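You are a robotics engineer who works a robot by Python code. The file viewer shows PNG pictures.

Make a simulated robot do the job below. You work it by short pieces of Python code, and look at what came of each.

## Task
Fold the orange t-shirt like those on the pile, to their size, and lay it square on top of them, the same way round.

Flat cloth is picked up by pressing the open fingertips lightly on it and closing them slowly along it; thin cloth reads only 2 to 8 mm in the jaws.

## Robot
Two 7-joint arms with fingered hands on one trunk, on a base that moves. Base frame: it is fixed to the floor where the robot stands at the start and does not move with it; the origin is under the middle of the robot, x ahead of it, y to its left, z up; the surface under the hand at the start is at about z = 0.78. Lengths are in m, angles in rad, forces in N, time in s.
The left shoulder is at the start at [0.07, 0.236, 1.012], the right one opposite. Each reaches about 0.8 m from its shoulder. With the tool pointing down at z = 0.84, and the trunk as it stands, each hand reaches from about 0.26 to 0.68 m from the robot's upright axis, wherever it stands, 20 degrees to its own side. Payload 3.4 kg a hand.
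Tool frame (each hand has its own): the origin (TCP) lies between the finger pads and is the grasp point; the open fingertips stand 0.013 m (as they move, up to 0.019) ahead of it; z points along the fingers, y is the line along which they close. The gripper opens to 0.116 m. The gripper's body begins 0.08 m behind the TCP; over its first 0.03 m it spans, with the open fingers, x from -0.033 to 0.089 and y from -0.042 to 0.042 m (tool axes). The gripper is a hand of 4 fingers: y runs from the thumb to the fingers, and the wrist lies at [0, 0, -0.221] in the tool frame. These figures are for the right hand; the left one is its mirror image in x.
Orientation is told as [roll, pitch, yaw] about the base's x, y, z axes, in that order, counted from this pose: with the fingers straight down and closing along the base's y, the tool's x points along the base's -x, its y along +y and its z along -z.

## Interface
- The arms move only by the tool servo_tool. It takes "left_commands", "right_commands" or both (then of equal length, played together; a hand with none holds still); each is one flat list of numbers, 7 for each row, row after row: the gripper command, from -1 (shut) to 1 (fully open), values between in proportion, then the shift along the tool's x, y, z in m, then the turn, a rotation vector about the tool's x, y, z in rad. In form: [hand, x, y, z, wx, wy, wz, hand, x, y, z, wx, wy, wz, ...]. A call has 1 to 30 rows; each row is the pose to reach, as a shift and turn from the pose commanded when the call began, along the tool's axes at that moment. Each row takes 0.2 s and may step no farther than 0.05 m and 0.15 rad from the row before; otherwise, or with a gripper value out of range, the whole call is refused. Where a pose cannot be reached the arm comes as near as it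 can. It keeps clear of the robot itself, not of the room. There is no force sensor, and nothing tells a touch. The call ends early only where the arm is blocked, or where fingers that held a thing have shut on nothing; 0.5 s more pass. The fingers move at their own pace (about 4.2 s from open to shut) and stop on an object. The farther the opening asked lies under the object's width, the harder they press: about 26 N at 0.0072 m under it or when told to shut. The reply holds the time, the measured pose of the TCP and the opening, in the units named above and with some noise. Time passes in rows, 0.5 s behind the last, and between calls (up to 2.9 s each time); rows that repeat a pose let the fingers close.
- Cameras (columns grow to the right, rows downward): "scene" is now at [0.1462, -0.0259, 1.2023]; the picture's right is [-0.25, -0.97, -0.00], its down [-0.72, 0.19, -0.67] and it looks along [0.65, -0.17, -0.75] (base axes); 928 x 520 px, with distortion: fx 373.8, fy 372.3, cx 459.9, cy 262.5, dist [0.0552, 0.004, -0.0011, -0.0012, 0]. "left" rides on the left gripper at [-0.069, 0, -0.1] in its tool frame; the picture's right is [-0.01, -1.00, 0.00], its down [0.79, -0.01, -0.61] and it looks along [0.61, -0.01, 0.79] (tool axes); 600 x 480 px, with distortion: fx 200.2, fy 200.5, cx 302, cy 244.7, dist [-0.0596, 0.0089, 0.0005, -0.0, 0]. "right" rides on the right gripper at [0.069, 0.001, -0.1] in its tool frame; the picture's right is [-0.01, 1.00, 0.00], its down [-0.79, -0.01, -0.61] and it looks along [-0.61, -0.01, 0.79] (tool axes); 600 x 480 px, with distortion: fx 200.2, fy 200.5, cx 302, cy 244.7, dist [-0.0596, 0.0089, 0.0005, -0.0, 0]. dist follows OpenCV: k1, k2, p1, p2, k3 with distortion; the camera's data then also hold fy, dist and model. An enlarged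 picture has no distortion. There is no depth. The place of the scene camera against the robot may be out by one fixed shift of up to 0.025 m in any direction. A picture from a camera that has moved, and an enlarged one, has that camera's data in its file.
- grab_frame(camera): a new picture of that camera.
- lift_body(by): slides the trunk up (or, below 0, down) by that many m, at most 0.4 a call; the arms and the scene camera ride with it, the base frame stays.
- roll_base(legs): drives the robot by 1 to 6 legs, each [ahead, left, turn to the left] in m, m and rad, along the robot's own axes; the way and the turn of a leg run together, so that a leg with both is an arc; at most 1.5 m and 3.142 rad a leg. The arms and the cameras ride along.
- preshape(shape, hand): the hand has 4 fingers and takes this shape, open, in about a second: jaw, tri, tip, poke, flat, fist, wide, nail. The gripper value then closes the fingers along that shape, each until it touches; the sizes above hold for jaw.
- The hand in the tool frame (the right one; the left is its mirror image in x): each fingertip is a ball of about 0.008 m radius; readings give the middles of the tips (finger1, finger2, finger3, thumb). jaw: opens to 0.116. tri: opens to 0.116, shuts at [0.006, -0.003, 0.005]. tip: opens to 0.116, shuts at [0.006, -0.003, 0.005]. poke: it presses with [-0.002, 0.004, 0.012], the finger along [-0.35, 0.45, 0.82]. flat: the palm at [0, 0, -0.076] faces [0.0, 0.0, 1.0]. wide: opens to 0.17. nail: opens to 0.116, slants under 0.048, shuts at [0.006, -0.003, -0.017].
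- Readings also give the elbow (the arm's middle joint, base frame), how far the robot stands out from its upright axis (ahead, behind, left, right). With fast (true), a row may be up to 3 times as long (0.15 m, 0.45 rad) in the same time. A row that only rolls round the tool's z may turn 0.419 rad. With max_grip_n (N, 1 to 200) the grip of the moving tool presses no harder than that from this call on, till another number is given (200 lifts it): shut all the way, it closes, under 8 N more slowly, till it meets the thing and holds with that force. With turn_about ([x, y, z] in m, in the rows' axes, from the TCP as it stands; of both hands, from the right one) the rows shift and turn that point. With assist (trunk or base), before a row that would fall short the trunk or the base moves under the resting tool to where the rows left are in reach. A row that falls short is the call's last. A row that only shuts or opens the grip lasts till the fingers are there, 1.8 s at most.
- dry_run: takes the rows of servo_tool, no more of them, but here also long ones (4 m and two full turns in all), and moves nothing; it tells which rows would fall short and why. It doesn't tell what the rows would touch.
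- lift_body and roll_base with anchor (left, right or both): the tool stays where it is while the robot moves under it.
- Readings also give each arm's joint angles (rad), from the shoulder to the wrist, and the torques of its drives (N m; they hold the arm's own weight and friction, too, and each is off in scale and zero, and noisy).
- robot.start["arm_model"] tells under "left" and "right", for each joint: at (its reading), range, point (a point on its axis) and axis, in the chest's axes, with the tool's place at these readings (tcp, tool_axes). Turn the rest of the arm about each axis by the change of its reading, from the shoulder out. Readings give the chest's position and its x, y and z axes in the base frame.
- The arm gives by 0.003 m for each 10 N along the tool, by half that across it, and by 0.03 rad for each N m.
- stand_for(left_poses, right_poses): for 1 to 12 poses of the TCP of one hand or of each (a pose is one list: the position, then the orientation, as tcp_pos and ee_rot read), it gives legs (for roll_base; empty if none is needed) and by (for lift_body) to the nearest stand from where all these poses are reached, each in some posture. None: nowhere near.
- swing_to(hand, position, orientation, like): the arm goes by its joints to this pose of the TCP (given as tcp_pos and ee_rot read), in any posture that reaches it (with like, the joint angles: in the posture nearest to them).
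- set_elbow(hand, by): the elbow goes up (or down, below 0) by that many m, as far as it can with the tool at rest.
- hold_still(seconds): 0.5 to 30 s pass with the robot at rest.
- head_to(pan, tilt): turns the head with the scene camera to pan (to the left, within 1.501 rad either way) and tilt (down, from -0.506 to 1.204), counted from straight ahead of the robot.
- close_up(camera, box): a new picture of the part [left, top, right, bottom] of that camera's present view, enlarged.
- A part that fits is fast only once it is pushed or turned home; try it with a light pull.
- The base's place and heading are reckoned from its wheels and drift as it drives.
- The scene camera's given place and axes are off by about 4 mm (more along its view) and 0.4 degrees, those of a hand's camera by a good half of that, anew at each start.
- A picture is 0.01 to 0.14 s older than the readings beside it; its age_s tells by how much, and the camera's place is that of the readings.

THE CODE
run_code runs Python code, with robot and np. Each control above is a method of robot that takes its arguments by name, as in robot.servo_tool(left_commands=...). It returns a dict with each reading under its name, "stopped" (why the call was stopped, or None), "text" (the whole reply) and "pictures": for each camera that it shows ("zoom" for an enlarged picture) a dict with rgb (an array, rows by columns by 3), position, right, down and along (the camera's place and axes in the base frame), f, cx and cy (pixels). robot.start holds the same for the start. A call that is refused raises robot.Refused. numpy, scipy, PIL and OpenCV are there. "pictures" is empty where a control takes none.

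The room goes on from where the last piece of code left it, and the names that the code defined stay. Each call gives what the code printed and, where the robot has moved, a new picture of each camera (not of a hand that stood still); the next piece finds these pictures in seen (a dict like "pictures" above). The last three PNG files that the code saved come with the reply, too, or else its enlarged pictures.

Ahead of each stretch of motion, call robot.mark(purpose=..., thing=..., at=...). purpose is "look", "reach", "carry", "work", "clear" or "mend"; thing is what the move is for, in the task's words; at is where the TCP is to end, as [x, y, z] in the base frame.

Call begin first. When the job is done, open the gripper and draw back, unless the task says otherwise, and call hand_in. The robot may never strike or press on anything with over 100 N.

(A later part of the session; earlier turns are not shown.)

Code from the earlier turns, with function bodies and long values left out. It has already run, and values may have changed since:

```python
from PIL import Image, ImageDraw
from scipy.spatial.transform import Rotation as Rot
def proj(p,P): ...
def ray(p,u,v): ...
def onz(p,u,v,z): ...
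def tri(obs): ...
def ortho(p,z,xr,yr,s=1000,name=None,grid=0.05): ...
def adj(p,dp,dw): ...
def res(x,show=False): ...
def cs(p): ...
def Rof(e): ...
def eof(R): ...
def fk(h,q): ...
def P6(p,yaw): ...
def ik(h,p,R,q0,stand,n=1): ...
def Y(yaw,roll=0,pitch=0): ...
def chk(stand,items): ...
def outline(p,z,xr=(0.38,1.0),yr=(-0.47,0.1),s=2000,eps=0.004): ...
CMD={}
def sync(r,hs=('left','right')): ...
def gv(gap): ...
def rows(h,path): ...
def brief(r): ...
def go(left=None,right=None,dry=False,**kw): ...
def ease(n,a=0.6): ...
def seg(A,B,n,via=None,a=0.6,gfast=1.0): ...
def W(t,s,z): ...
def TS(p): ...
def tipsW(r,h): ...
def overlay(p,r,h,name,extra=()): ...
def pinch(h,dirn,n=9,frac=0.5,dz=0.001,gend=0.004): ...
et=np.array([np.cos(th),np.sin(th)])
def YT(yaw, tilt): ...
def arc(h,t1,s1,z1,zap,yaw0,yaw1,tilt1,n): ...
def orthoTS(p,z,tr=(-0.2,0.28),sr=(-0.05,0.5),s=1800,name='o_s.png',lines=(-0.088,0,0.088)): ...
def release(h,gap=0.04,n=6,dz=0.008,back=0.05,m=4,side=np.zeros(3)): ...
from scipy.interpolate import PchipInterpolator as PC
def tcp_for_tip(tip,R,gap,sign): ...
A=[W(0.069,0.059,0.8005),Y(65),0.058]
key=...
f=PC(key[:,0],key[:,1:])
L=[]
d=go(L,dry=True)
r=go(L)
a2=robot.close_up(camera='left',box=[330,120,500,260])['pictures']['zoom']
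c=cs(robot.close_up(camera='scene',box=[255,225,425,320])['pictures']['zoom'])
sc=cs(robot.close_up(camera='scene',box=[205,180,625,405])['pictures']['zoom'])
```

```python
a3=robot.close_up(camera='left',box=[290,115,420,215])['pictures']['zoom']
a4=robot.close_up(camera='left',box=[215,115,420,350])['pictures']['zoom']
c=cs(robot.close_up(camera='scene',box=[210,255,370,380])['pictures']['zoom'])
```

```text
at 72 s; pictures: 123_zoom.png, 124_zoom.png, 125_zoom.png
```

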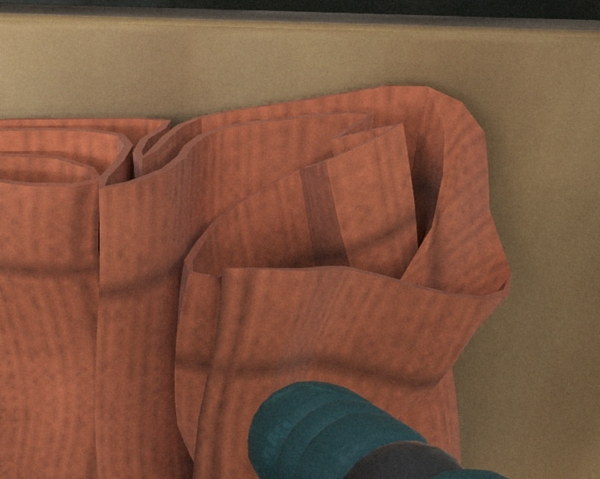

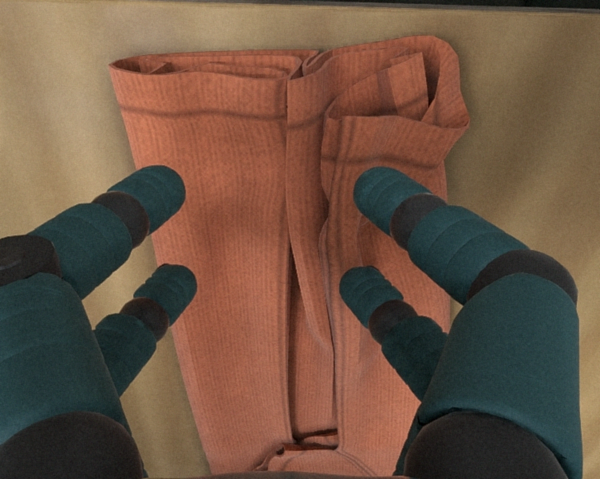

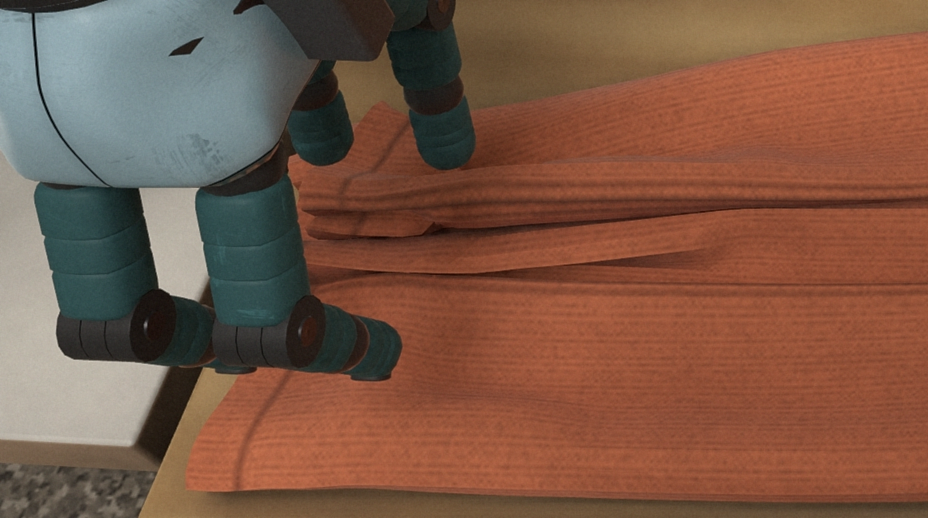

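```python
for k,o in {'seam_hem':[(c,300,191),(a3,222,270)],'seam_st':[(c,344,197),(a3,212,371)],'far':[(c,383,101),(a3,510,285)],'far_st':[(c,410,122),(a3,437,388)],'lowloop_end':[(c,437,228),(a3,193,470)],'lowloop_hem':[(c,304,218),(a3,188,262)],'wr_end':[(c,735,212),(a4,332,385)],'nearcorner':[(c,186,487),(a4,109,66)]}.items():
    X,e=tri(o);print(k,X.round(4),TS(X).round(4),e)
# seam line: cut the scene rays with the sheet of left-camera rays along the seam
seamL=[(334,120),(330,160),(328,220),(332,280),(336,340),(338,400)]
def cutline(pa,uvs,pb,uv):
    best=None
    for i in range(len(uvs)-1):
        for w in np.linspace(0,1,21):
            q=(1-w)*np.array(uvs[i])+w*np.array(uvs[i+1]);X,e=tri([(pa,*q),(pb,*uv)]);ee=np.abs(e).sum()
            if best is None or ee<best[0]:best=(ee,X)
    return best
for uv in [(400,202),(480,199),(560,196),(680,194),(800,191)]:
    ee,X=cutline(a4,seamL,c,uv);print(uv,TS(X).round(4),X[2].round(4),ee)
```

```text
seam_hem [0.6949 0.0546 0.8165] [-0.0099 -0.0023] [array([-0.4,  0.8]), array([1.6, 0.8])]
seam_st [0.694  0.0405 0.8163] [-0.0103  0.0118] [array([ 1.1, -1.7]), array([-3.6, -1.9])]
far [0.7393 0.0478 0.8016] [0.0346 0.0029] [array([ 1.1, -3.6]), array([-8.2, -2.6])]
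far_st [0.7292 0.0339 0.8065] [0.0251 0.0172] [array([ 2. , -6.6]), array([-13.6,  -5. ])]
lowloop_end [0.693  0.0168 0.8014] [-0.0105  0.0356] [array([ 3. , -5.5]), array([-9.5, -4.8])]
lowloop_hem [0.6902 0.0542 0.8098] [-0.0147 -0.0017] [array([ 1.3, -1.7]), array([-3.7, -2.1])]
wr_end [ 0.6969 -0.0788  0.8142] [-0.0032  0.131 ] [array([  4.4, -17.2]), array([-9.5, -5.1])]
nearcorner [0.6135 0.0681 0.7923] [-0.0917 -0.0128] [array([10.8, -6.5]), array([-8.1, -6. ])]
(400, 202) [-0.0107  0.0281] 0.8142 0.30000000000000004
(480, 199) [-0.0076  0.0514] 0.8128 0.7
(560, 196) [-0.0038  0.0743] 0.8099 0.8
(680, 194) [0.0023 0.1086] 0.8028 1.1
(800, 191) [0.0076 0.145 ] 0.7986 0.4
at 72 s; pictures: none, as the robot has not moved
```

```python
wr=[(287,80),(286,130),(285,190),(292,250),(305,320)]
for uv in [(330,265),(400,272),(480,272),(580,263)]:
    ee,X=cutline(a4,wr,c,uv);print(uv,TS(X).round(4),X[2].round(4),ee)
nf=[(287,80),(286,130),(285,190),(289,280),(290,400)]
for uv in [(600,283),(700,284)]:
    ee,X=cutline(a4,nf,c,uv);print('near flap edge',uv,TS(X).round(4),X[2].round(4),ee)
```

```text
(330, 265) [-0.0268  0.0068] 0.8017 0.6000000000000001
(400, 272) [-0.0263  0.0268] 0.7978 0.9
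(480, 272) [-0.0238  0.0501] 0.7953 0.1
(580, 263) [-0.0187  0.0798] 0.7942 0.2
near flap edge (600, 283) [-0.0225  0.0856] 0.7888 1.3
near flap edge (700, 284) [-0.0209  0.1165] 0.7876 0.5
at 72 s; pictures: none, as the robot has not moved
```

```python
A=[W(-0.006,0.028,0.812),Y(91),0.032]
top=[A[0]+[0,0,0.026],Y(91),0.032]
L=seg(CMD['left'],top,4,gfast=1.3,a=0.4)+seg(top,A,4,a=0.7)
robot.mark(purpose='mend',thing='orange t-shirt (take the far side seam at the hem)',at=[float(x) for x in A[0]])
r=go(L)
a3=robot.close_up(camera='left',box=[235,150,375,290])['pictures']['zoom'];brief(r)
```

```text
t 74.0 stopped None
  left tcp [0.6975, 0.0244, 0.8117] d [-0.0002  0.0002 -0.0003] rot [ 0.1  0.  90.9] gap 0.0309
    tips [[-0.0195, 0.0241, 0.0043], [0.0185, 0.0232, 0.0051], [0.0186, -0.0231, 0.0049], [-0.0193, -0.0236, 0.0048]]
    q [1.915, 1.141, -2.079, 2.213, -1.571, 1.333, 1.045] tau [6.4, -2.01, 5.59, -0.09, -0.06, -0.14, 0.02] el [0.519, 0.262, 1.106]
  right tcp [0.6253, -0.2362, 0.85] d [-0.0005  0.0001 -0.    ] rot [-0.1  0.1 57.6] gap 0.0444
    tips [[0.0194, 0.0312, 0.0047], [-0.019, 0.0294, 0.0051], [-0.0195, -0.0304, 0.0046], [0.018, -0.0303, 0.0055]]
    q [2.039, 0.363, -1.941, 2.196, -1.311, 1.176, 2.267] tau [12.74, 0.55, 6.88, -0.49, -0.03, -0.03, -0.05] el [0.632, -0.52, 1.183]
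  base [0.3161, -0.2153, 0.01] [0.3213, -0.2129, 1.0727]
at 74 s; pictures: scene, left, 127_zoom.png
```

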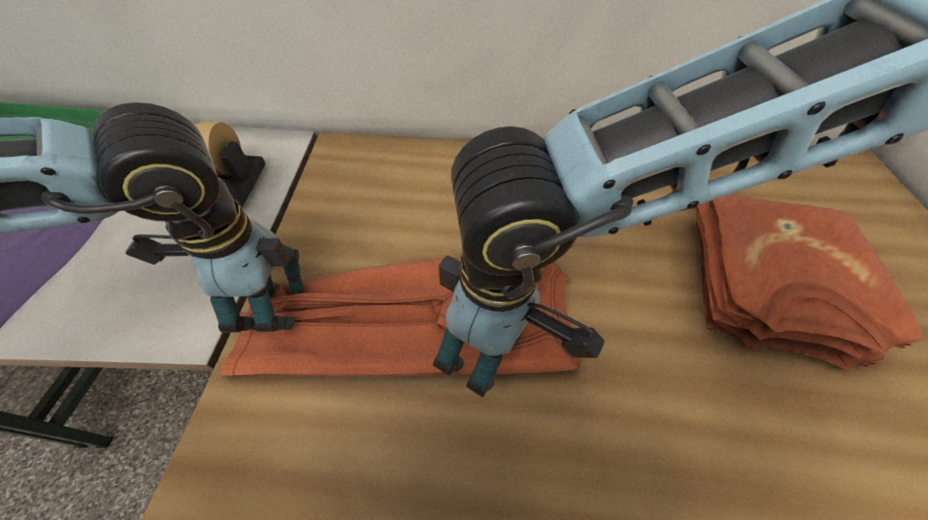

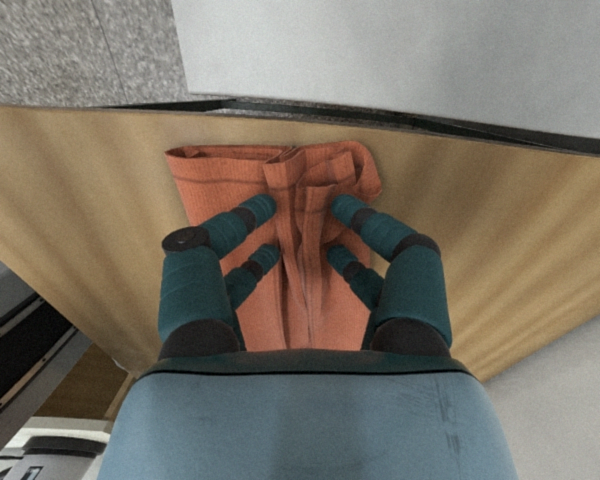

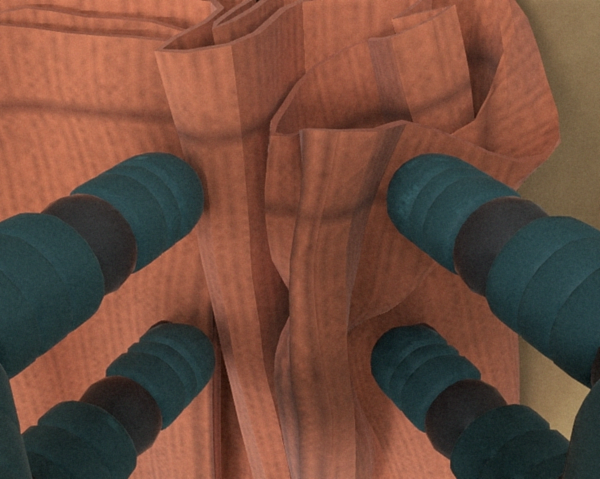

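```python
robot.mark(purpose='mend',thing='orange t-shirt (pinch the seam)',at=[float(x) for x in A[0]])
r=go(pinch('left',et,n=7,dz=-0.002,frac=0.25))
a3=robot.close_up(camera='left',box=[235,150,375,290])['pictures']['zoom'];brief(r)
```

```text
t 76.4 stopped None
  left tcp [0.7042, 0.0243, 0.81] d [-0.0005  0.0003  0.    ] rot [ 0.1  0.  90.9] gap 0.0139
    tips [[-0.0184, 0.0068, 0.0005], [0.0193, 0.0073, 0.0008], [0.0197, -0.0075, 0.001], [-0.0194, -0.0095, 0.0021]]
    q [1.906, 1.124, -2.073, 2.185, -1.567, 1.326, 1.033] tau [6.63, -1.08, 5.5, -0.47, -0.1, -0.02, -0.05] el [0.523, 0.259, 1.106]
  right tcp [0.6253, -0.2362, 0.85] d [-0.0005  0.0001 -0.    ] rot [-0.1  0.1 57.6] gap 0.0444
    tips [[0.0194, 0.0312, 0.0047], [-0.019, 0.0294, 0.0051], [-0.0195, -0.0304, 0.0046], [0.018, -0.0303, 0.0055]]
    q [2.039, 0.363, -1.941, 2.196, -1.311, 1.176, 2.267] tau [12.82, 0.4, 6.84, -0.86, -0.03, -0.04, 0.05] el [0.632, -0.52, 1.183]
  base [0.3161, -0.2153, 0.01] [0.3213, -0.2129, 1.0727]
at 76 s; pictures: scene, left, 130_zoom.png
```

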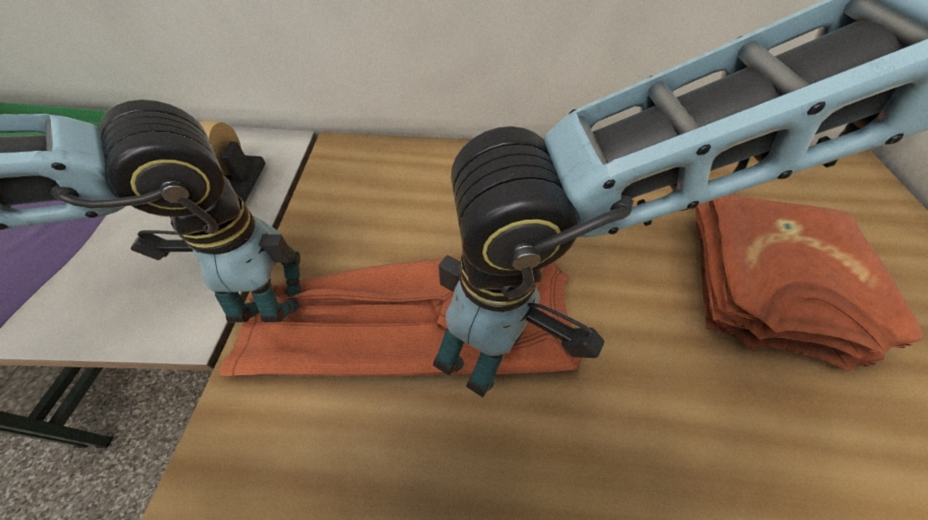

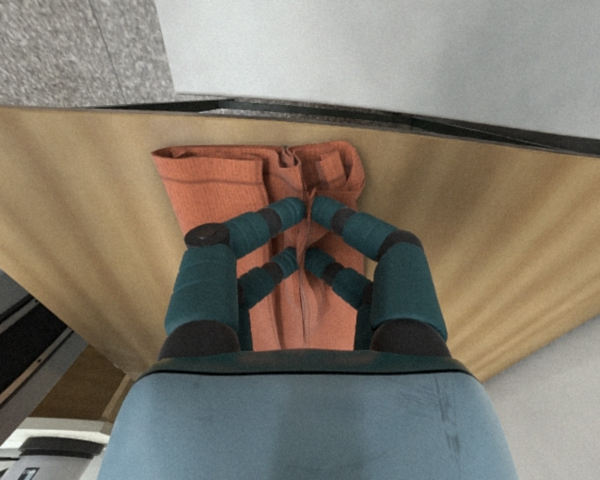

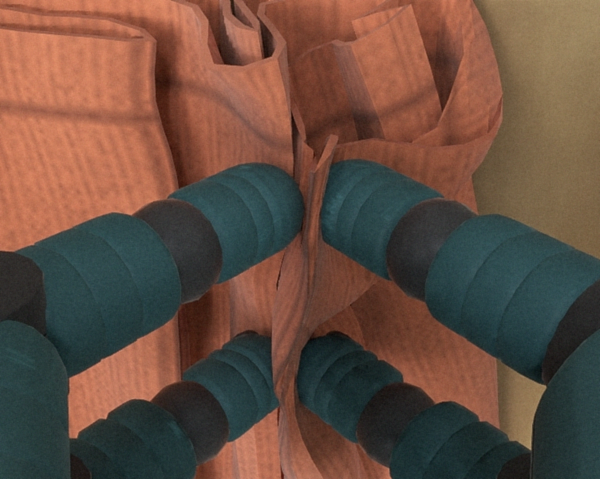

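```python
key=np.array([[0,0.001,0.028,0.810,91,0],[3,0.010,0.030,0.832,90,0],[7,0.052,0.036,0.852,88,0],[11,0.098,0.044,0.858,84,0]])
f=PC(key[:,0],key[:,1:]);L=[]
for i in range(1,12):
    t,s,z,yw,tl_=f(i);L.append([W(t,s,z),YT(yw,tl_),0.0])
robot.mark(purpose='mend',thing='orange t-shirt (draw the far flap straight)',at=[float(x) for x in L[-1][0]])
r=go(L);brief(r)
a3=robot.close_up(camera='left',box=[160,110,380,290])['pictures']['zoom']
c=cs(robot.close_up(camera='scene',box=[210,215,470,380])['pictures']['zoom'])
```

```text
t 79.2 stopped None
  left tcp [0.8006, 0.0047, 0.8583] d [-0.0005  0.0002  0.0003] rot [ 0.2  0.2 83.9] gap 0.0138
    tips [[-0.0184, 0.0068, 0.0005], [0.0193, 0.0073, 0.0008], [0.0197, -0.0075, 0.001], [-0.0194, -0.0095, 0.0021]]
    q [1.906, 0.846, -1.965, 1.763, -1.375, 1.395, 0.742] tau [9.3, -1.54, 5.92, -1.26, -0.15, -0.13, -0.08] el [0.58, 0.211, 1.129]
  right tcp [0.6252, -0.2363, 0.8501] d [-0.0006  0.      0.0001] rot [-0.2  0.1 57.7] gap 0.0444
    tips [[0.0194, 0.0312, 0.0047], [-0.019, 0.0294, 0.0051], [-0.0195, -0.0304, 0.0046], [0.018, -0.0303, 0.0055]]
    q [2.039, 0.363, -1.941, 2.196, -1.312, 1.175, 2.269] tau [12.71, 1.02, 6.91, -0.93, 0.02, -0.04, -0.03] el [0.632, -0.52, 1.183]
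  base [0.3161, -0.2153, 0.012] [0.3217, -0.2131, 1.0728]
at 79 s; pictures: scene, left, 133_zoom.png, 134_zoom.png
```

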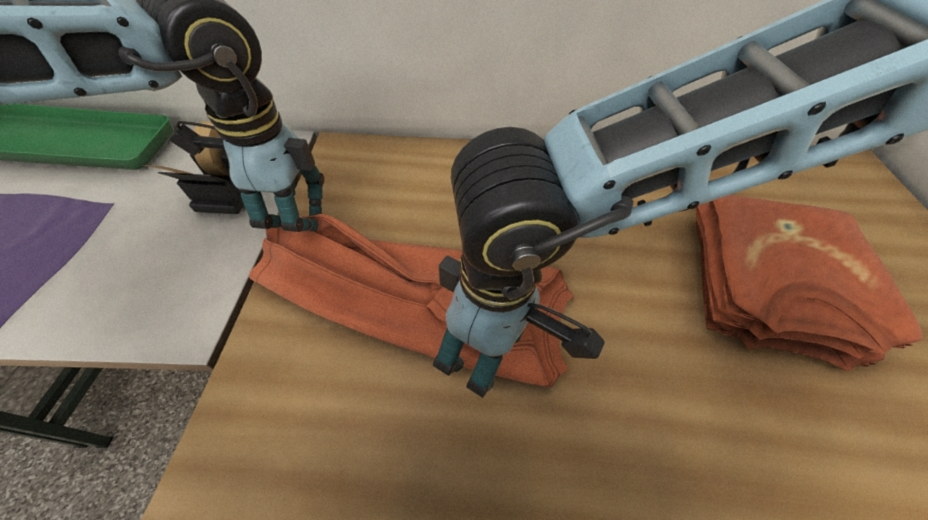

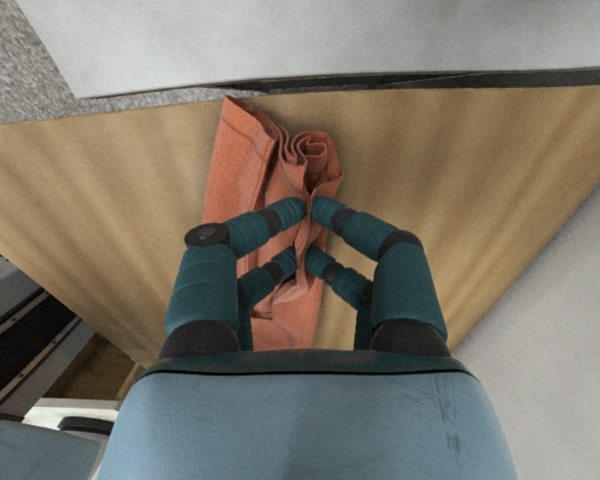

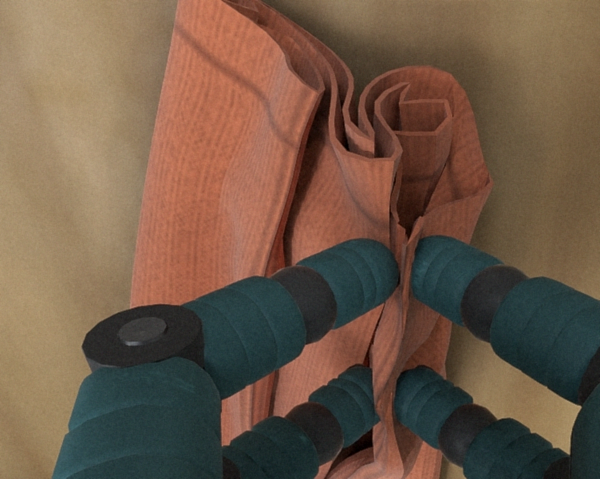

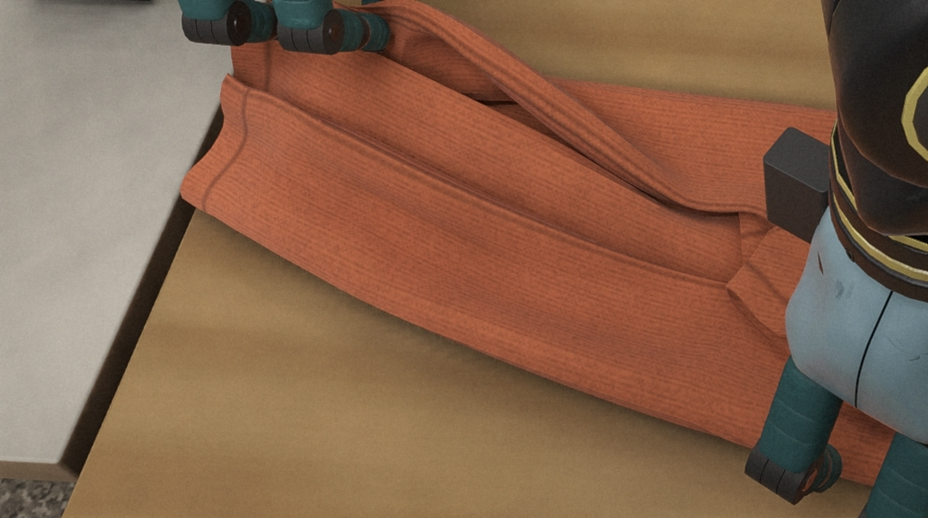

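```python
for k,o in {'nearcorner':[(c,181,195),(seen['left'],226,96)],'flapcorner':[(c,227,75),(a3,322,92)],'flapst':[(c,250,90),(a3,300,146)],'nearst':[(c,203,211),(a3,173,25)]}.items():
    X,e=tri(o);print(k,X.round(4),TS(X).round(4),e)
sc=cs(robot.close_up(camera='scene',box=[205,180,625,405])['pictures']['zoom']);orthoTS(sc,0.787)
```

```text
nearcorner [0.7514 0.0825 0.7885] [ 0.0456 -0.0321] [array([ 9. , -2.7]), array([-4.3, -4.8])]
flapcorner [0.7877 0.0562 0.8311] [ 0.0828 -0.0071] [array([ 7.5, -4.1]), array([-12.1, -12.2])]
flapst [0.7804 0.0447 0.8298] [0.0758 0.0046] [array([ 6.8, -4. ]), array([-10.6,  -9.8])]
nearst [0.7432 0.0704 0.7882] [ 0.0378 -0.0197] [array([ 8.3, -2.8]), array([-11. , -11.4])]
at 79 s; pictures: o_s.png
```

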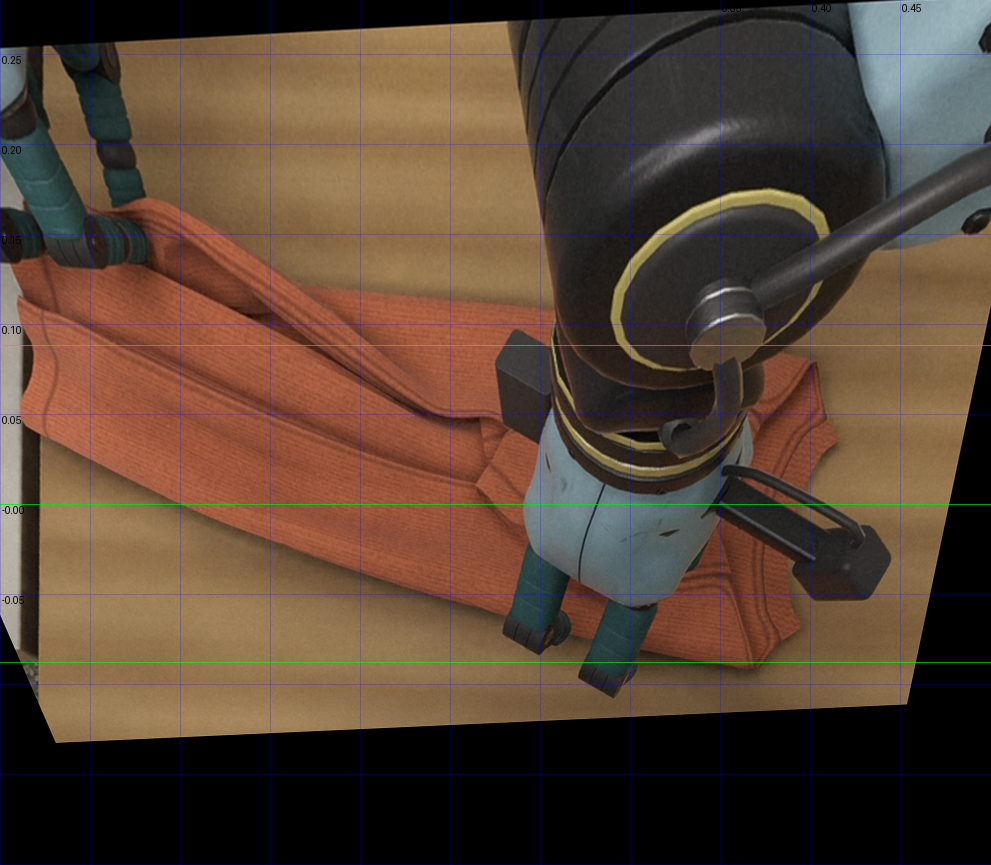

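```python
Ra=YT(85,-35);ga=0.012
pa=tcp_for_tip(W(0.034,0.018,0.7905),Ra,ga,+1);print(pa)
above=[pa+[-0.012,0,0.035],Ra,ga]
R_=seg(CMD['right'],above,13,via=[0.66,-0.03,0.875],gfast=1.5,a=0.6)+seg(above,[pa,Ra,ga],5,a=0.8)
L=seg(CMD['left'],[CMD['left'][0],YT(78,10),0.0],10)
d=go(L,R_,dry=True);print(d['text'])
if 'every row' in d['text']:
    robot.mark(purpose='mend',thing='orange t-shirt (pin the near fold at the hem)',at=[float(x) for x in pa])
    r=go(L,R_);brief(r)
```

```text
[0.7469289  0.03200911 0.80221625]
right hand would fall short: row 9, 10, 11, 12, 13, 14, 15, 16, 17, 18 (row 9: joint 2 at its end (1 is at the shoulder); short by 0.016 m and 0.052 rad; no clear posture reaches the last pose from here; it does with the base 0.071 m ahead and 0.071 to the left; it does with the tool turned by [0.332, 0.349, 0.209] rad about the base axes; with assist the robot looks for a place from which the rows are in reach)
left fingertips at the last pose, as now bent (base frame): [[0.799, 0.024, 0.858], [0.79, -0.013, 0.858], [0.804, -0.016, 0.856], [0.814, 0.021, 0.854]]
right fingertips at the last pose, as now bent (base frame): [[0.723, 0.015, 0.78], [0.727, 0.053, 0.781], [0.777, 0.048, 0.816], [0.773, 0.012, 0.816]]
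at 79 s; pictures: scene
```

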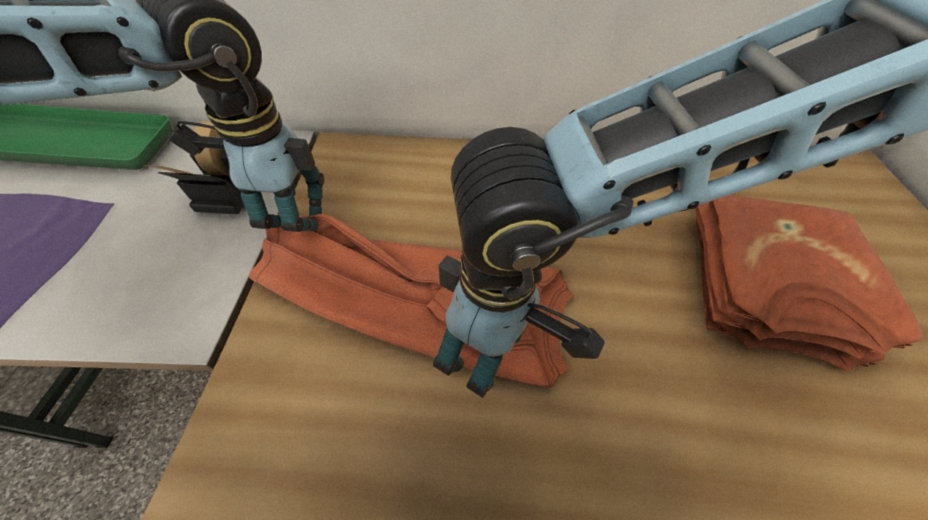

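```python
def lean(yaw,az,tilt):
    # wrist leans by tilt toward the azimuth az (degrees, base frame)
    a=np.radians(az);ax=np.array([-np.sin(a),np.cos(a),0])
    return Rot.from_rotvec(ax*np.radians(tilt)).as_matrix()@Y(yaw)
def tipsT(g): return np.array([[sx*0.019,sy*(g/2+0.008),0.0045] for sx in(1,-1) for sy in(1,-1)])
for yaw,az,tl_ in [(115,-140,40),(110,-130,40),(105,-120,40),(125,-135,45),(100,-110,40)]:
    Ra=lean(yaw,az,tl_);T=tipsT(ga)@Ra.T;i=np.argmin(T[:,2]);pa=W(0.030,0.030,0.7905)-T[i]
    above=[pa+[-0.012,-0.008,0.035],Ra,ga]
    R_=seg(CMD['right'],above,13,via=[0.66,-0.05,0.875],gfast=1.5,a=0.6)+seg(above,[pa,Ra,ga],5,a=0.8)
    print(yaw,az,tl_,[np.r_[TS(pa+x),(pa+x)[2]].round(3).tolist() for x in T]);print(go(L,R_,dry=True)['text'].split('\n')[0])
```

```text
115 -140 40 [[0.03, 0.03, 0.79], [0.05, 0.022, 0.808], [0.011, -0.002, 0.797], [0.031, -0.011, 0.814]]
every row is in reach
110 -130 40 [[0.03, 0.03, 0.79], [0.052, 0.024, 0.806], [0.013, -0.002, 0.803], [0.035, -0.008, 0.818]]
every row is in reach
105 -120 40 [[0.03, 0.03, 0.79], [0.055, 0.026, 0.803], [0.016, -0.001, 0.808], [0.041, -0.005, 0.82]]
every row is in reach
125 -135 45 [[0.03, 0.03, 0.79], [0.047, 0.019, 0.81], [0.006, 0.001, 0.795], [0.023, -0.01, 0.815]]
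every row is in reach
100 -110 40 [[0.03, 0.03, 0.79], [0.056, 0.027, 0.799], [0.02, 0.0, 0.812], [0.046, -0.003, 0.821]]
every row is in reach
at 79 s; pictures: scene
```

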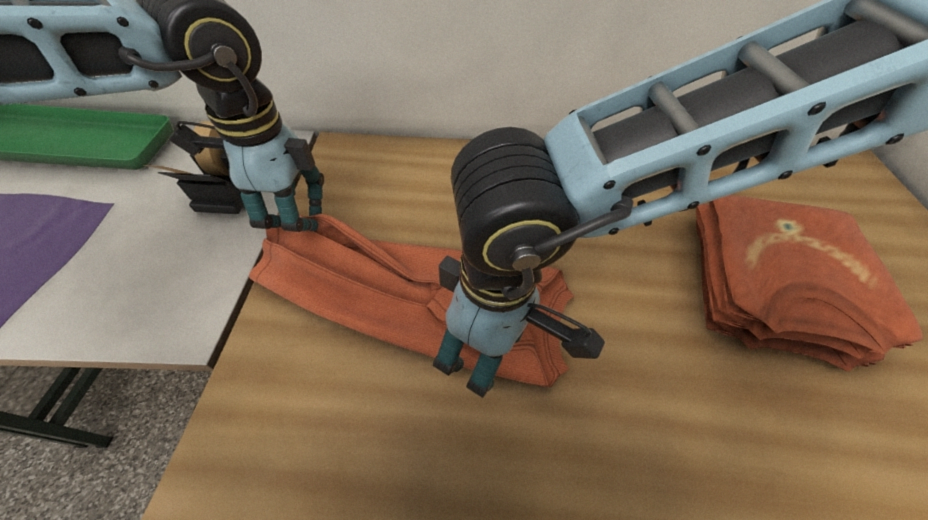

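```python
Ra=lean(115,-140,40);T=tipsT(ga)@Ra.T;i=np.argmin(T[:,2]);pa=W(0.031,0.030,0.7905)-T[i]
above=[pa+[-0.012,-0.008,0.035],Ra,ga]
R_=seg(CMD['right'],above,13,via=[0.66,-0.05,0.875],gfast=1.5,a=0.6)+seg(above,[pa,Ra,ga],5,a=0.8)
robot.mark(purpose='mend',thing='orange t-shirt (pin the near fold at the hem)',at=[float(x) for x in pa])
r=go(L,R_);brief(r)
a3=robot.close_up(camera='left',box=[160,80,380,290])['pictures']['zoom']
b3=robot.close_up(camera='right',box=[150,100,420,320])['pictures']['zoom']
```

```text
t 83.3 stopped None
  left tcp [0.8009, 0.0046, 0.8581] d [-0.0002  0.0001  0.0001] rot [ 9.8 -0.1 78. ] gap 0.0136
    tips [[-0.0184, 0.0068, 0.0005], [0.0193, 0.0073, 0.0008], [0.0197, -0.0075, 0.001], [-0.0194, -0.0095, 0.0021]]
    q [1.862, 0.726, -1.95, 1.573, -1.264, 1.538, 0.562] tau [10.12, -1.47, 5.74, -1.83, 0.06, 0.09, -0.09] el [0.602, 0.186, 1.126]
  right tcp [0.7333, 0.0397, 0.806] d [-0.0005  0.0003  0.0002] rot [-39.1  -9.5 118.2] gap 0.0122
    tips [[0.0191, 0.0124, 0.0039], [-0.0188, 0.0132, 0.0044], [-0.0185, -0.0136, 0.0042], [0.0176, -0.0134, 0.0037]]
    q [1.674, -0.323, -1.944, 1.457, -2.182, 0.941, 1.693] tau [12.73, 0.21, 6.5, -0.47, -0.25, -0.16, 0.03] el [0.64, -0.336, 1.088]
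  base [0.3161, -0.2153, 0.01] [0.3216, -0.2124, 1.0724]
at 83 s; pictures: scene, right, left, 146_zoom.png, 147_zoom.png
```

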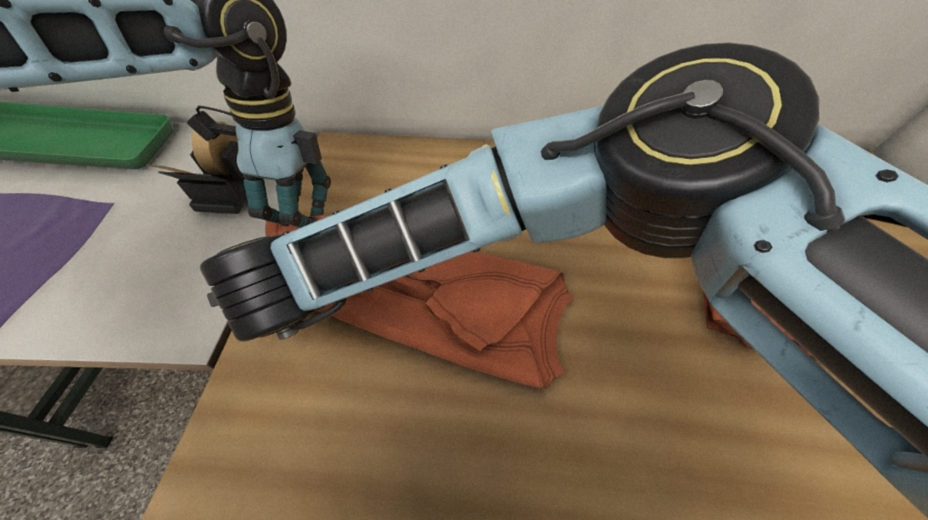

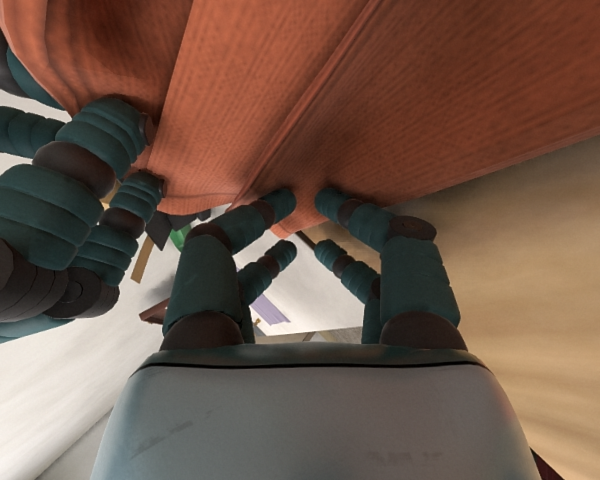

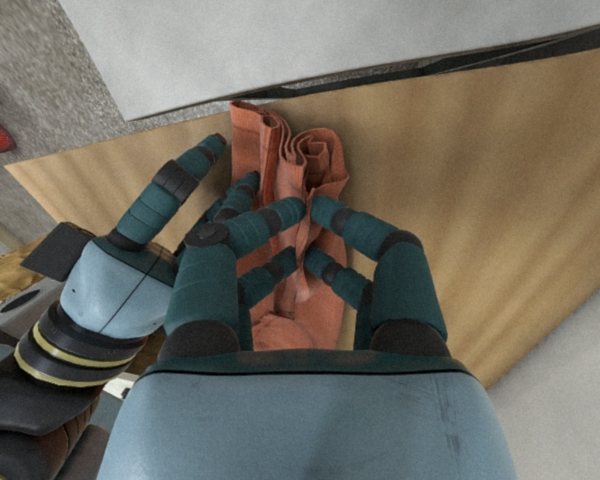

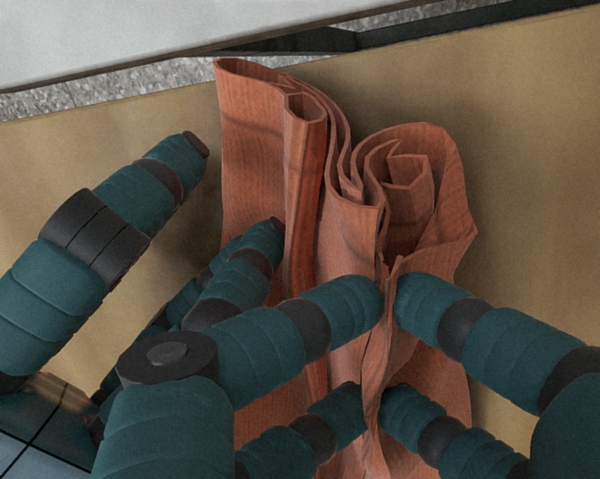

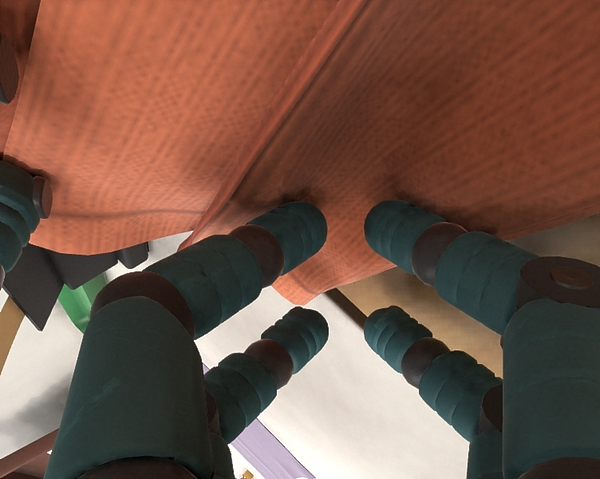

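```python
robot.mark(purpose='mend',thing='orange t-shirt (pin the near fold at the hem)',at=[float(x) for x in pa+[0,0,-0.0045]])
r=go(right=seg(CMD['right'],[pa+[0,0,-0.0045],Ra,ga],2));brief(r)
```

```text
t 84.4 stopped None
  left tcp [0.8007, 0.0046, 0.8583] d [-0.0004  0.0001  0.0003] rot [ 9.8 -0.1 78. ] gap 0.0136
    tips [[-0.0184, 0.0068, 0.0005], [0.0193, 0.0073, 0.0008], [0.0197, -0.0075, 0.001], [-0.0194, -0.0095, 0.0021]]
    q [1.861, 0.726, -1.95, 1.571, -1.264, 1.536, 0.56] tau [10.42, -1.52, 5.72, -1.3, 0.03, 0.11, -0.05] el [0.602, 0.186, 1.126]
  right tcp [0.7326, 0.0393, 0.8032] d [-0.0012 -0.0001  0.0019] rot [-39.1  -9.4 118.2] gap 0.0119
    tips [[0.0189, 0.0096, 0.0027], [-0.0188, 0.0132, 0.0044], [-0.0185, -0.0136, 0.0042], [0.0176, -0.0134, 0.0037]]
    q [1.614, -0.307, -1.911, 1.454, -2.227, 0.979, 1.662] tau [10.98, 0.93, 5.7, -0.63, -0.07, 0.1, 0.04] el [0.642, -0.34, 1.074]
  base [0.3161, -0.2153, 0.012] [0.321, -0.2126, 1.0724]
at 84 s; pictures: scene
```

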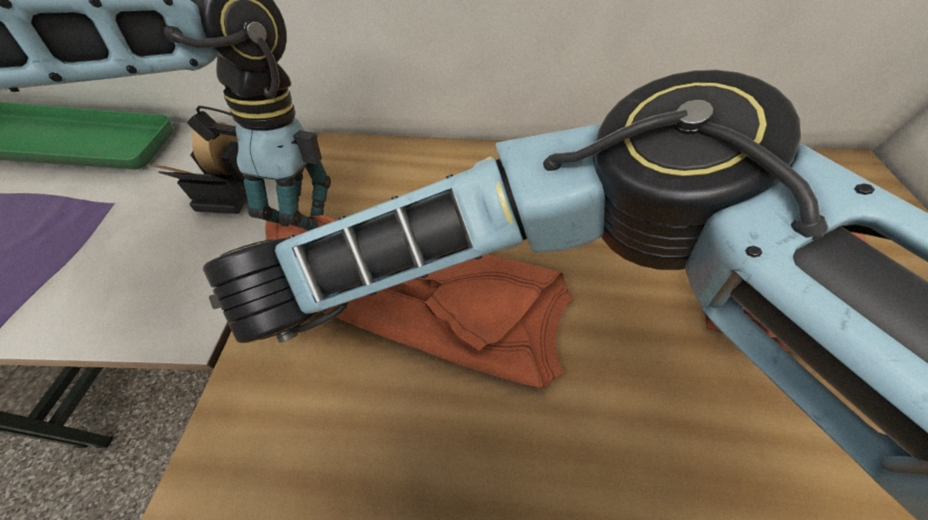

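```python
B=[W(0.135,0.058,0.862),YT(74,6),0.0]
L=[CMD['left']]*3+seg(CMD['left'],B,9,a=0.4)
robot.mark(purpose='mend',thing='orange t-shirt (draw the wrinkle out)',at=[float(x) for x in B[0]])
r=go(L,max_grip_n=1.5);brief(r)
a3=robot.close_up(camera='left',box=[160,80,380,290])['pictures']['zoom']
b3=robot.grab_frame(camera='right')['pictures']['right']
```

```text
t 87.5 stopped None
  left tcp [0.8372, -0.0108, 0.8623] d [-0.0004  0.      0.0003] rot [ 5.9  0.  73.8] gap 0.0034
    tips [[-0.0208, 0.0083, 0.0048], [0.0192, 0.0092, 0.004], [0.0186, -0.0103, 0.0042], [-0.0189, -0.0094, 0.005]]
    q [1.834, 0.637, -1.92, 1.443, -1.29, 1.506, 0.457] tau [11.22, -1.08, 5.68, -1.78, -0.01, 0.05, -0.04] el [0.617, 0.165, 1.125]
  right tcp [0.7336, 0.0396, 0.8054] d [-0.0002  0.0002  0.0041] rot [-39.3  -9.2 118.3] gap 0.0121
    tips [[0.0187, 0.0132, 0.0046], [-0.0188, 0.0132, 0.0044], [-0.0185, -0.0136, 0.0042], [0.0176, -0.0134, 0.0037]]
    q [1.618, -0.307, -1.908, 1.452, -2.225, 0.983, 1.656] tau [7.83, 0.31, 2.17, 1.0, 1.09, 0.28, 0.12] el [0.642, -0.339, 1.075]
  base [0.3162, -0.2153, 0.01] [0.3209, -0.2127, 1.0724]
at 88 s; pictures: scene, left, 152_zoom.png
```

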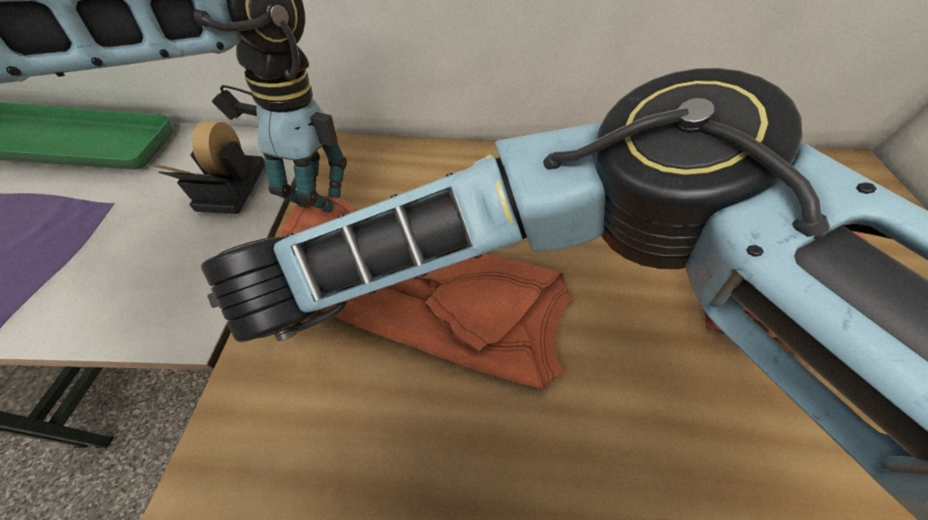

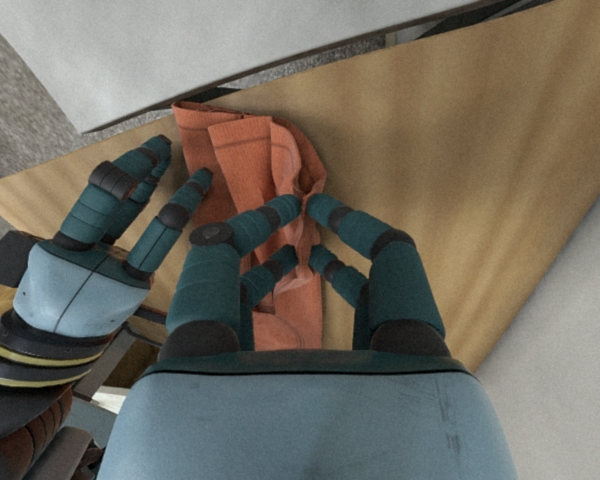

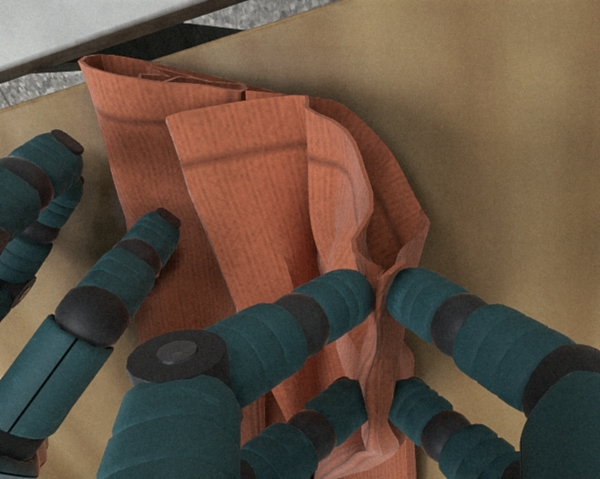

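```python
B=[W(0.198,0.083,0.850),YT(64,5),0.0]
L=[CMD['left']]*1+seg(CMD['left'],B,11,a=0.5)
print(go(L,dry=True)['text'].split('\n')[0])
robot.mark(purpose='mend',thing='orange t-shirt (draw the hem flat)',at=[float(x) for x in B[0]])
r=go(L,max_grip_n=8);brief(r)
a3=robot.close_up(camera='left',box=[120,80,380,290])['pictures']['zoom']
b3=robot.close_up(camera='right',box=[0,0,400,320])['pictures']['zoom']
```

```text
every row is in reach
t 91.8 stopped None
  left tcp [0.8988, -0.0383, 0.8503] d [-0.0008 -0.0003  0.0003] rot [ 5.   0.  64.1] gap 0.0022
    tips [[-0.0188, 0.0081, 0.0051], [0.0191, 0.0063, 0.0042], [0.0191, -0.0073, 0.0044], [-0.0192, -0.0079, 0.003]]
    q [1.747, 0.372, -1.916, 1.023, -1.271, 1.508, 0.141] tau [12.23, -0.31, 4.85, -1.63, -0.04, -0.01, 0.08] el [0.649, 0.099, 1.109]
  right tcp [0.734, 0.0397, 0.8061] d [0.0002 0.0003 0.0048] rot [-39.4  -9.1 118.4] gap 0.0121
    tips [[0.0187, 0.0136, 0.0052], [-0.0188, 0.0132, 0.0044], [-0.0185, -0.0136, 0.0042], [0.0176, -0.0134, 0.0037]]
    q [1.618, -0.309, -1.906, 1.452, -2.225, 0.983, 1.655] tau [6.12, -0.1, 1.08, 1.18, 1.41, 0.31, 0.14] el [0.642, -0.339, 1.075]
  base [0.3161, -0.2153, 0.012] [0.3211, -0.2131, 1.0723]
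at 92 s; pictures: scene, left, 157_zoom.png, 158_zoom.png
```

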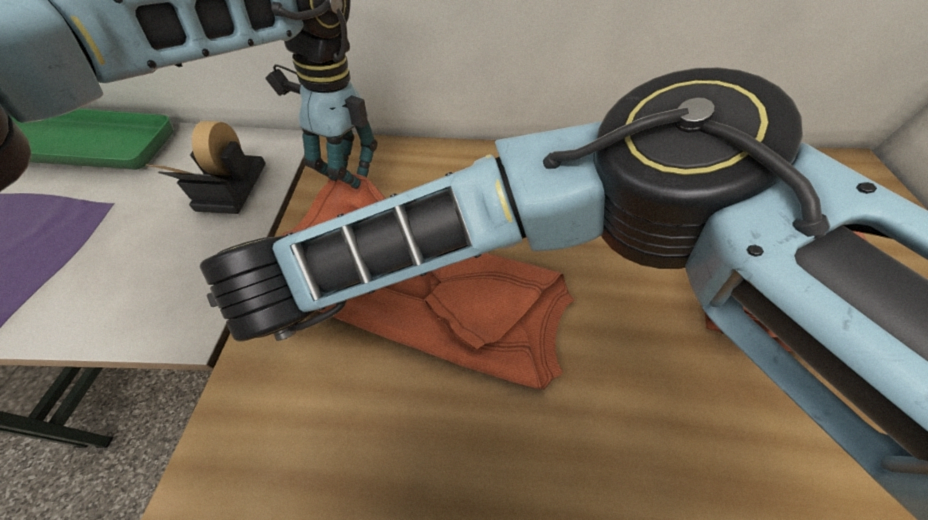

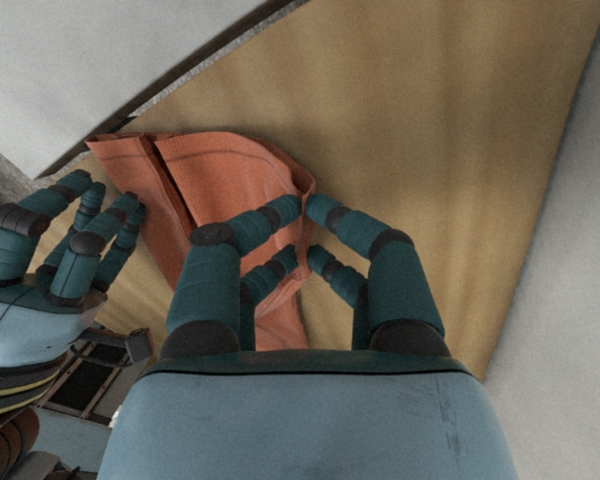

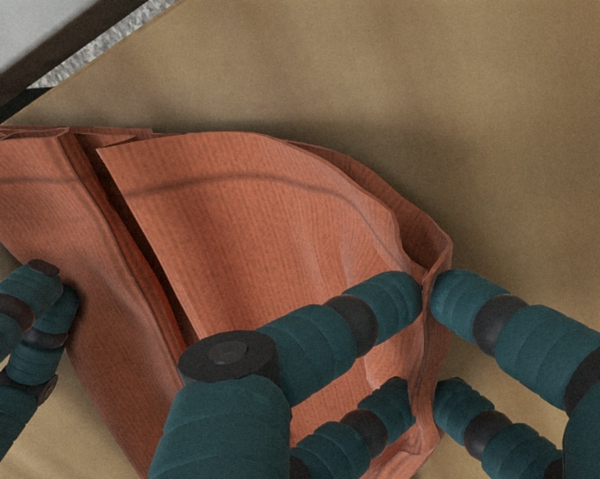

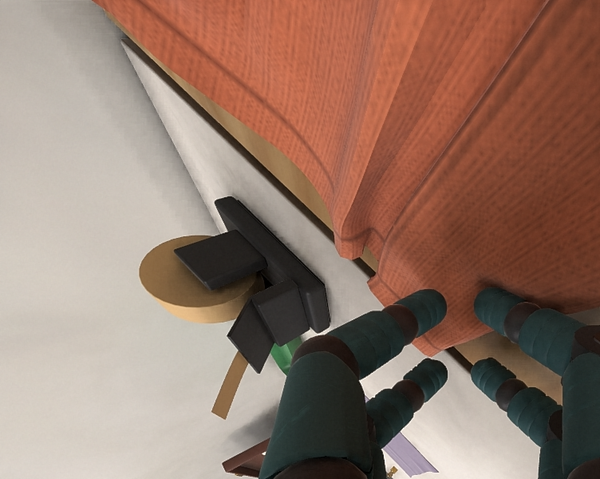

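```python
B=[W(0.234,0.106,0.825),YT(60,0),0.0]
L=seg(CMD['left'],B,9,a=0.7)
print(go(L,dry=True)['text'].split('\n')[0])
robot.mark(purpose='mend',thing='orange t-shirt (draw the hem flat)',at=[float(x) for x in B[0]])
r=go(L);brief(r)
a3=robot.close_up(camera='left',box=[20,60,380,330])['pictures']['zoom']
b3=robot.close_up(camera='right',box=[0,0,400,320])['pictures']['zoom']
```

```text
every row is in reach
t 94.9 stopped None
  left tcp [0.9346, -0.0627, 0.8249] d [-0.0002 -0.0004 -0.0001] rot [ 0.2 -0.1 60. ] gap 0.0024
    tips [[-0.0188, 0.0081, 0.0051], [0.0191, 0.0063, 0.0042], [0.0191, -0.0073, 0.0044], [-0.0192, -0.0079, 0.003]]
    q [1.662, 0.243, -1.897, 0.812, -1.297, 1.415, 0.003] tau [12.99, -0.27, 4.24, -2.32, -0.14, -0.24, -0.03] el [0.659, 0.064, 1.088]
  right tcp [0.7342, 0.0398, 0.8063] d [0.0004 0.0004 0.005 ] rot [-39.4  -9.1 118.4] gap 0.0122
    tips [[0.0187, 0.0136, 0.0052], [-0.0188, 0.0132, 0.0044], [-0.0185, -0.0136, 0.0042], [0.0176, -0.0134, 0.0037]]
    q [1.62, -0.309, -1.906, 1.45, -2.225, 0.983, 1.653] tau [5.69, -0.44, 0.92, 1.55, 1.53, 0.35, 0.16] el [0.642, -0.339, 1.075]
  base [0.3161, -0.2153, 0.012] [0.3212, -0.2131, 1.0723]
at 95 s; pictures: scene, left, 162_zoom.png, 163_zoom.png
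```

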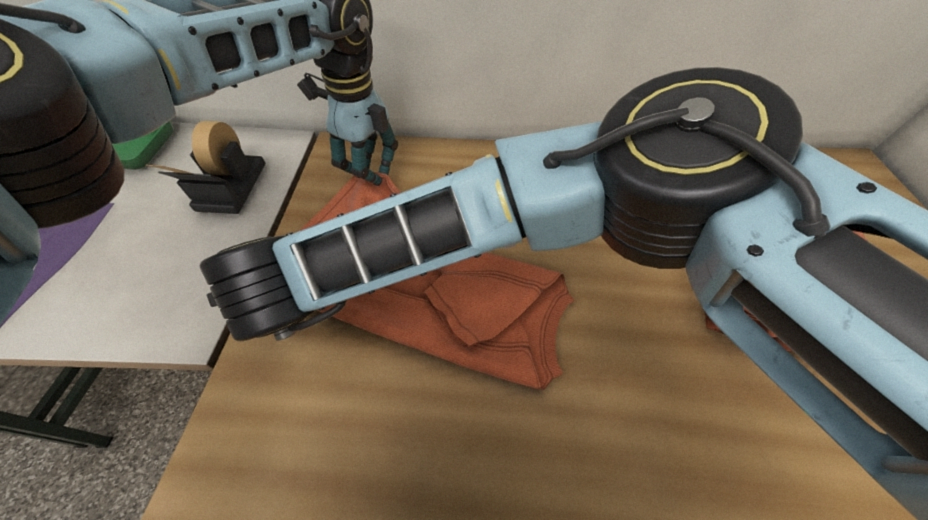

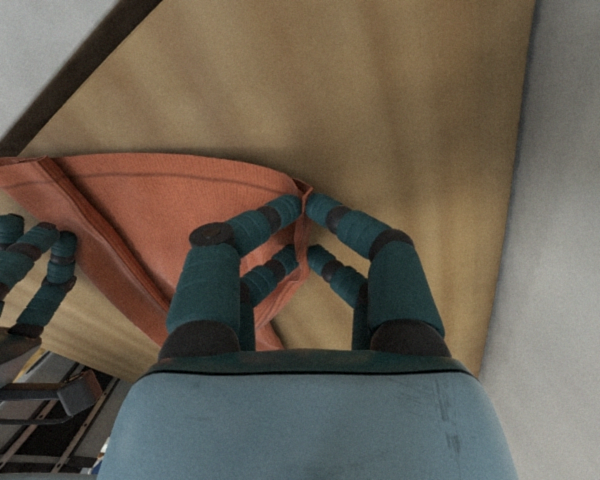

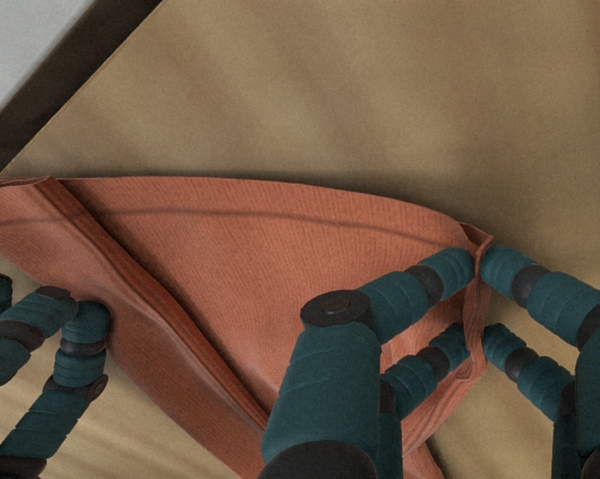

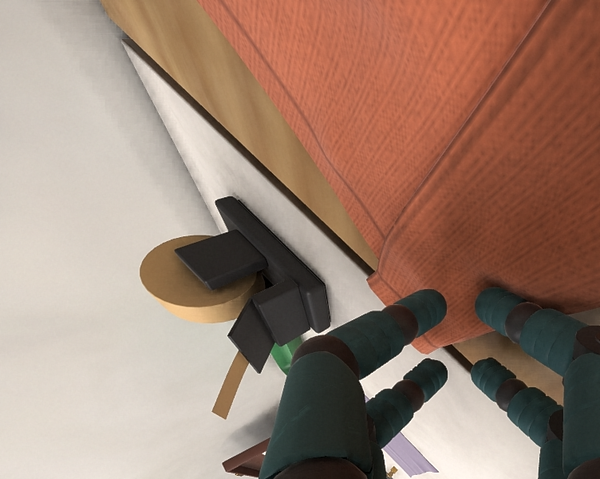

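```python
sc=cs(robot.close_up(camera='scene',box=[205,150,625,405])['pictures']['zoom']);orthoTS(sc,0.787,tr=(-0.12,0.3),sr=(-0.08,0.45),name='o_s.png',lines=())
orthoTS(a3,0.787,tr=(-0.12,0.3),sr=(-0.08,0.45),name='o_l.png',lines=())
```

```text
at 95 s; pictures: o_s.png, o_l.png
```

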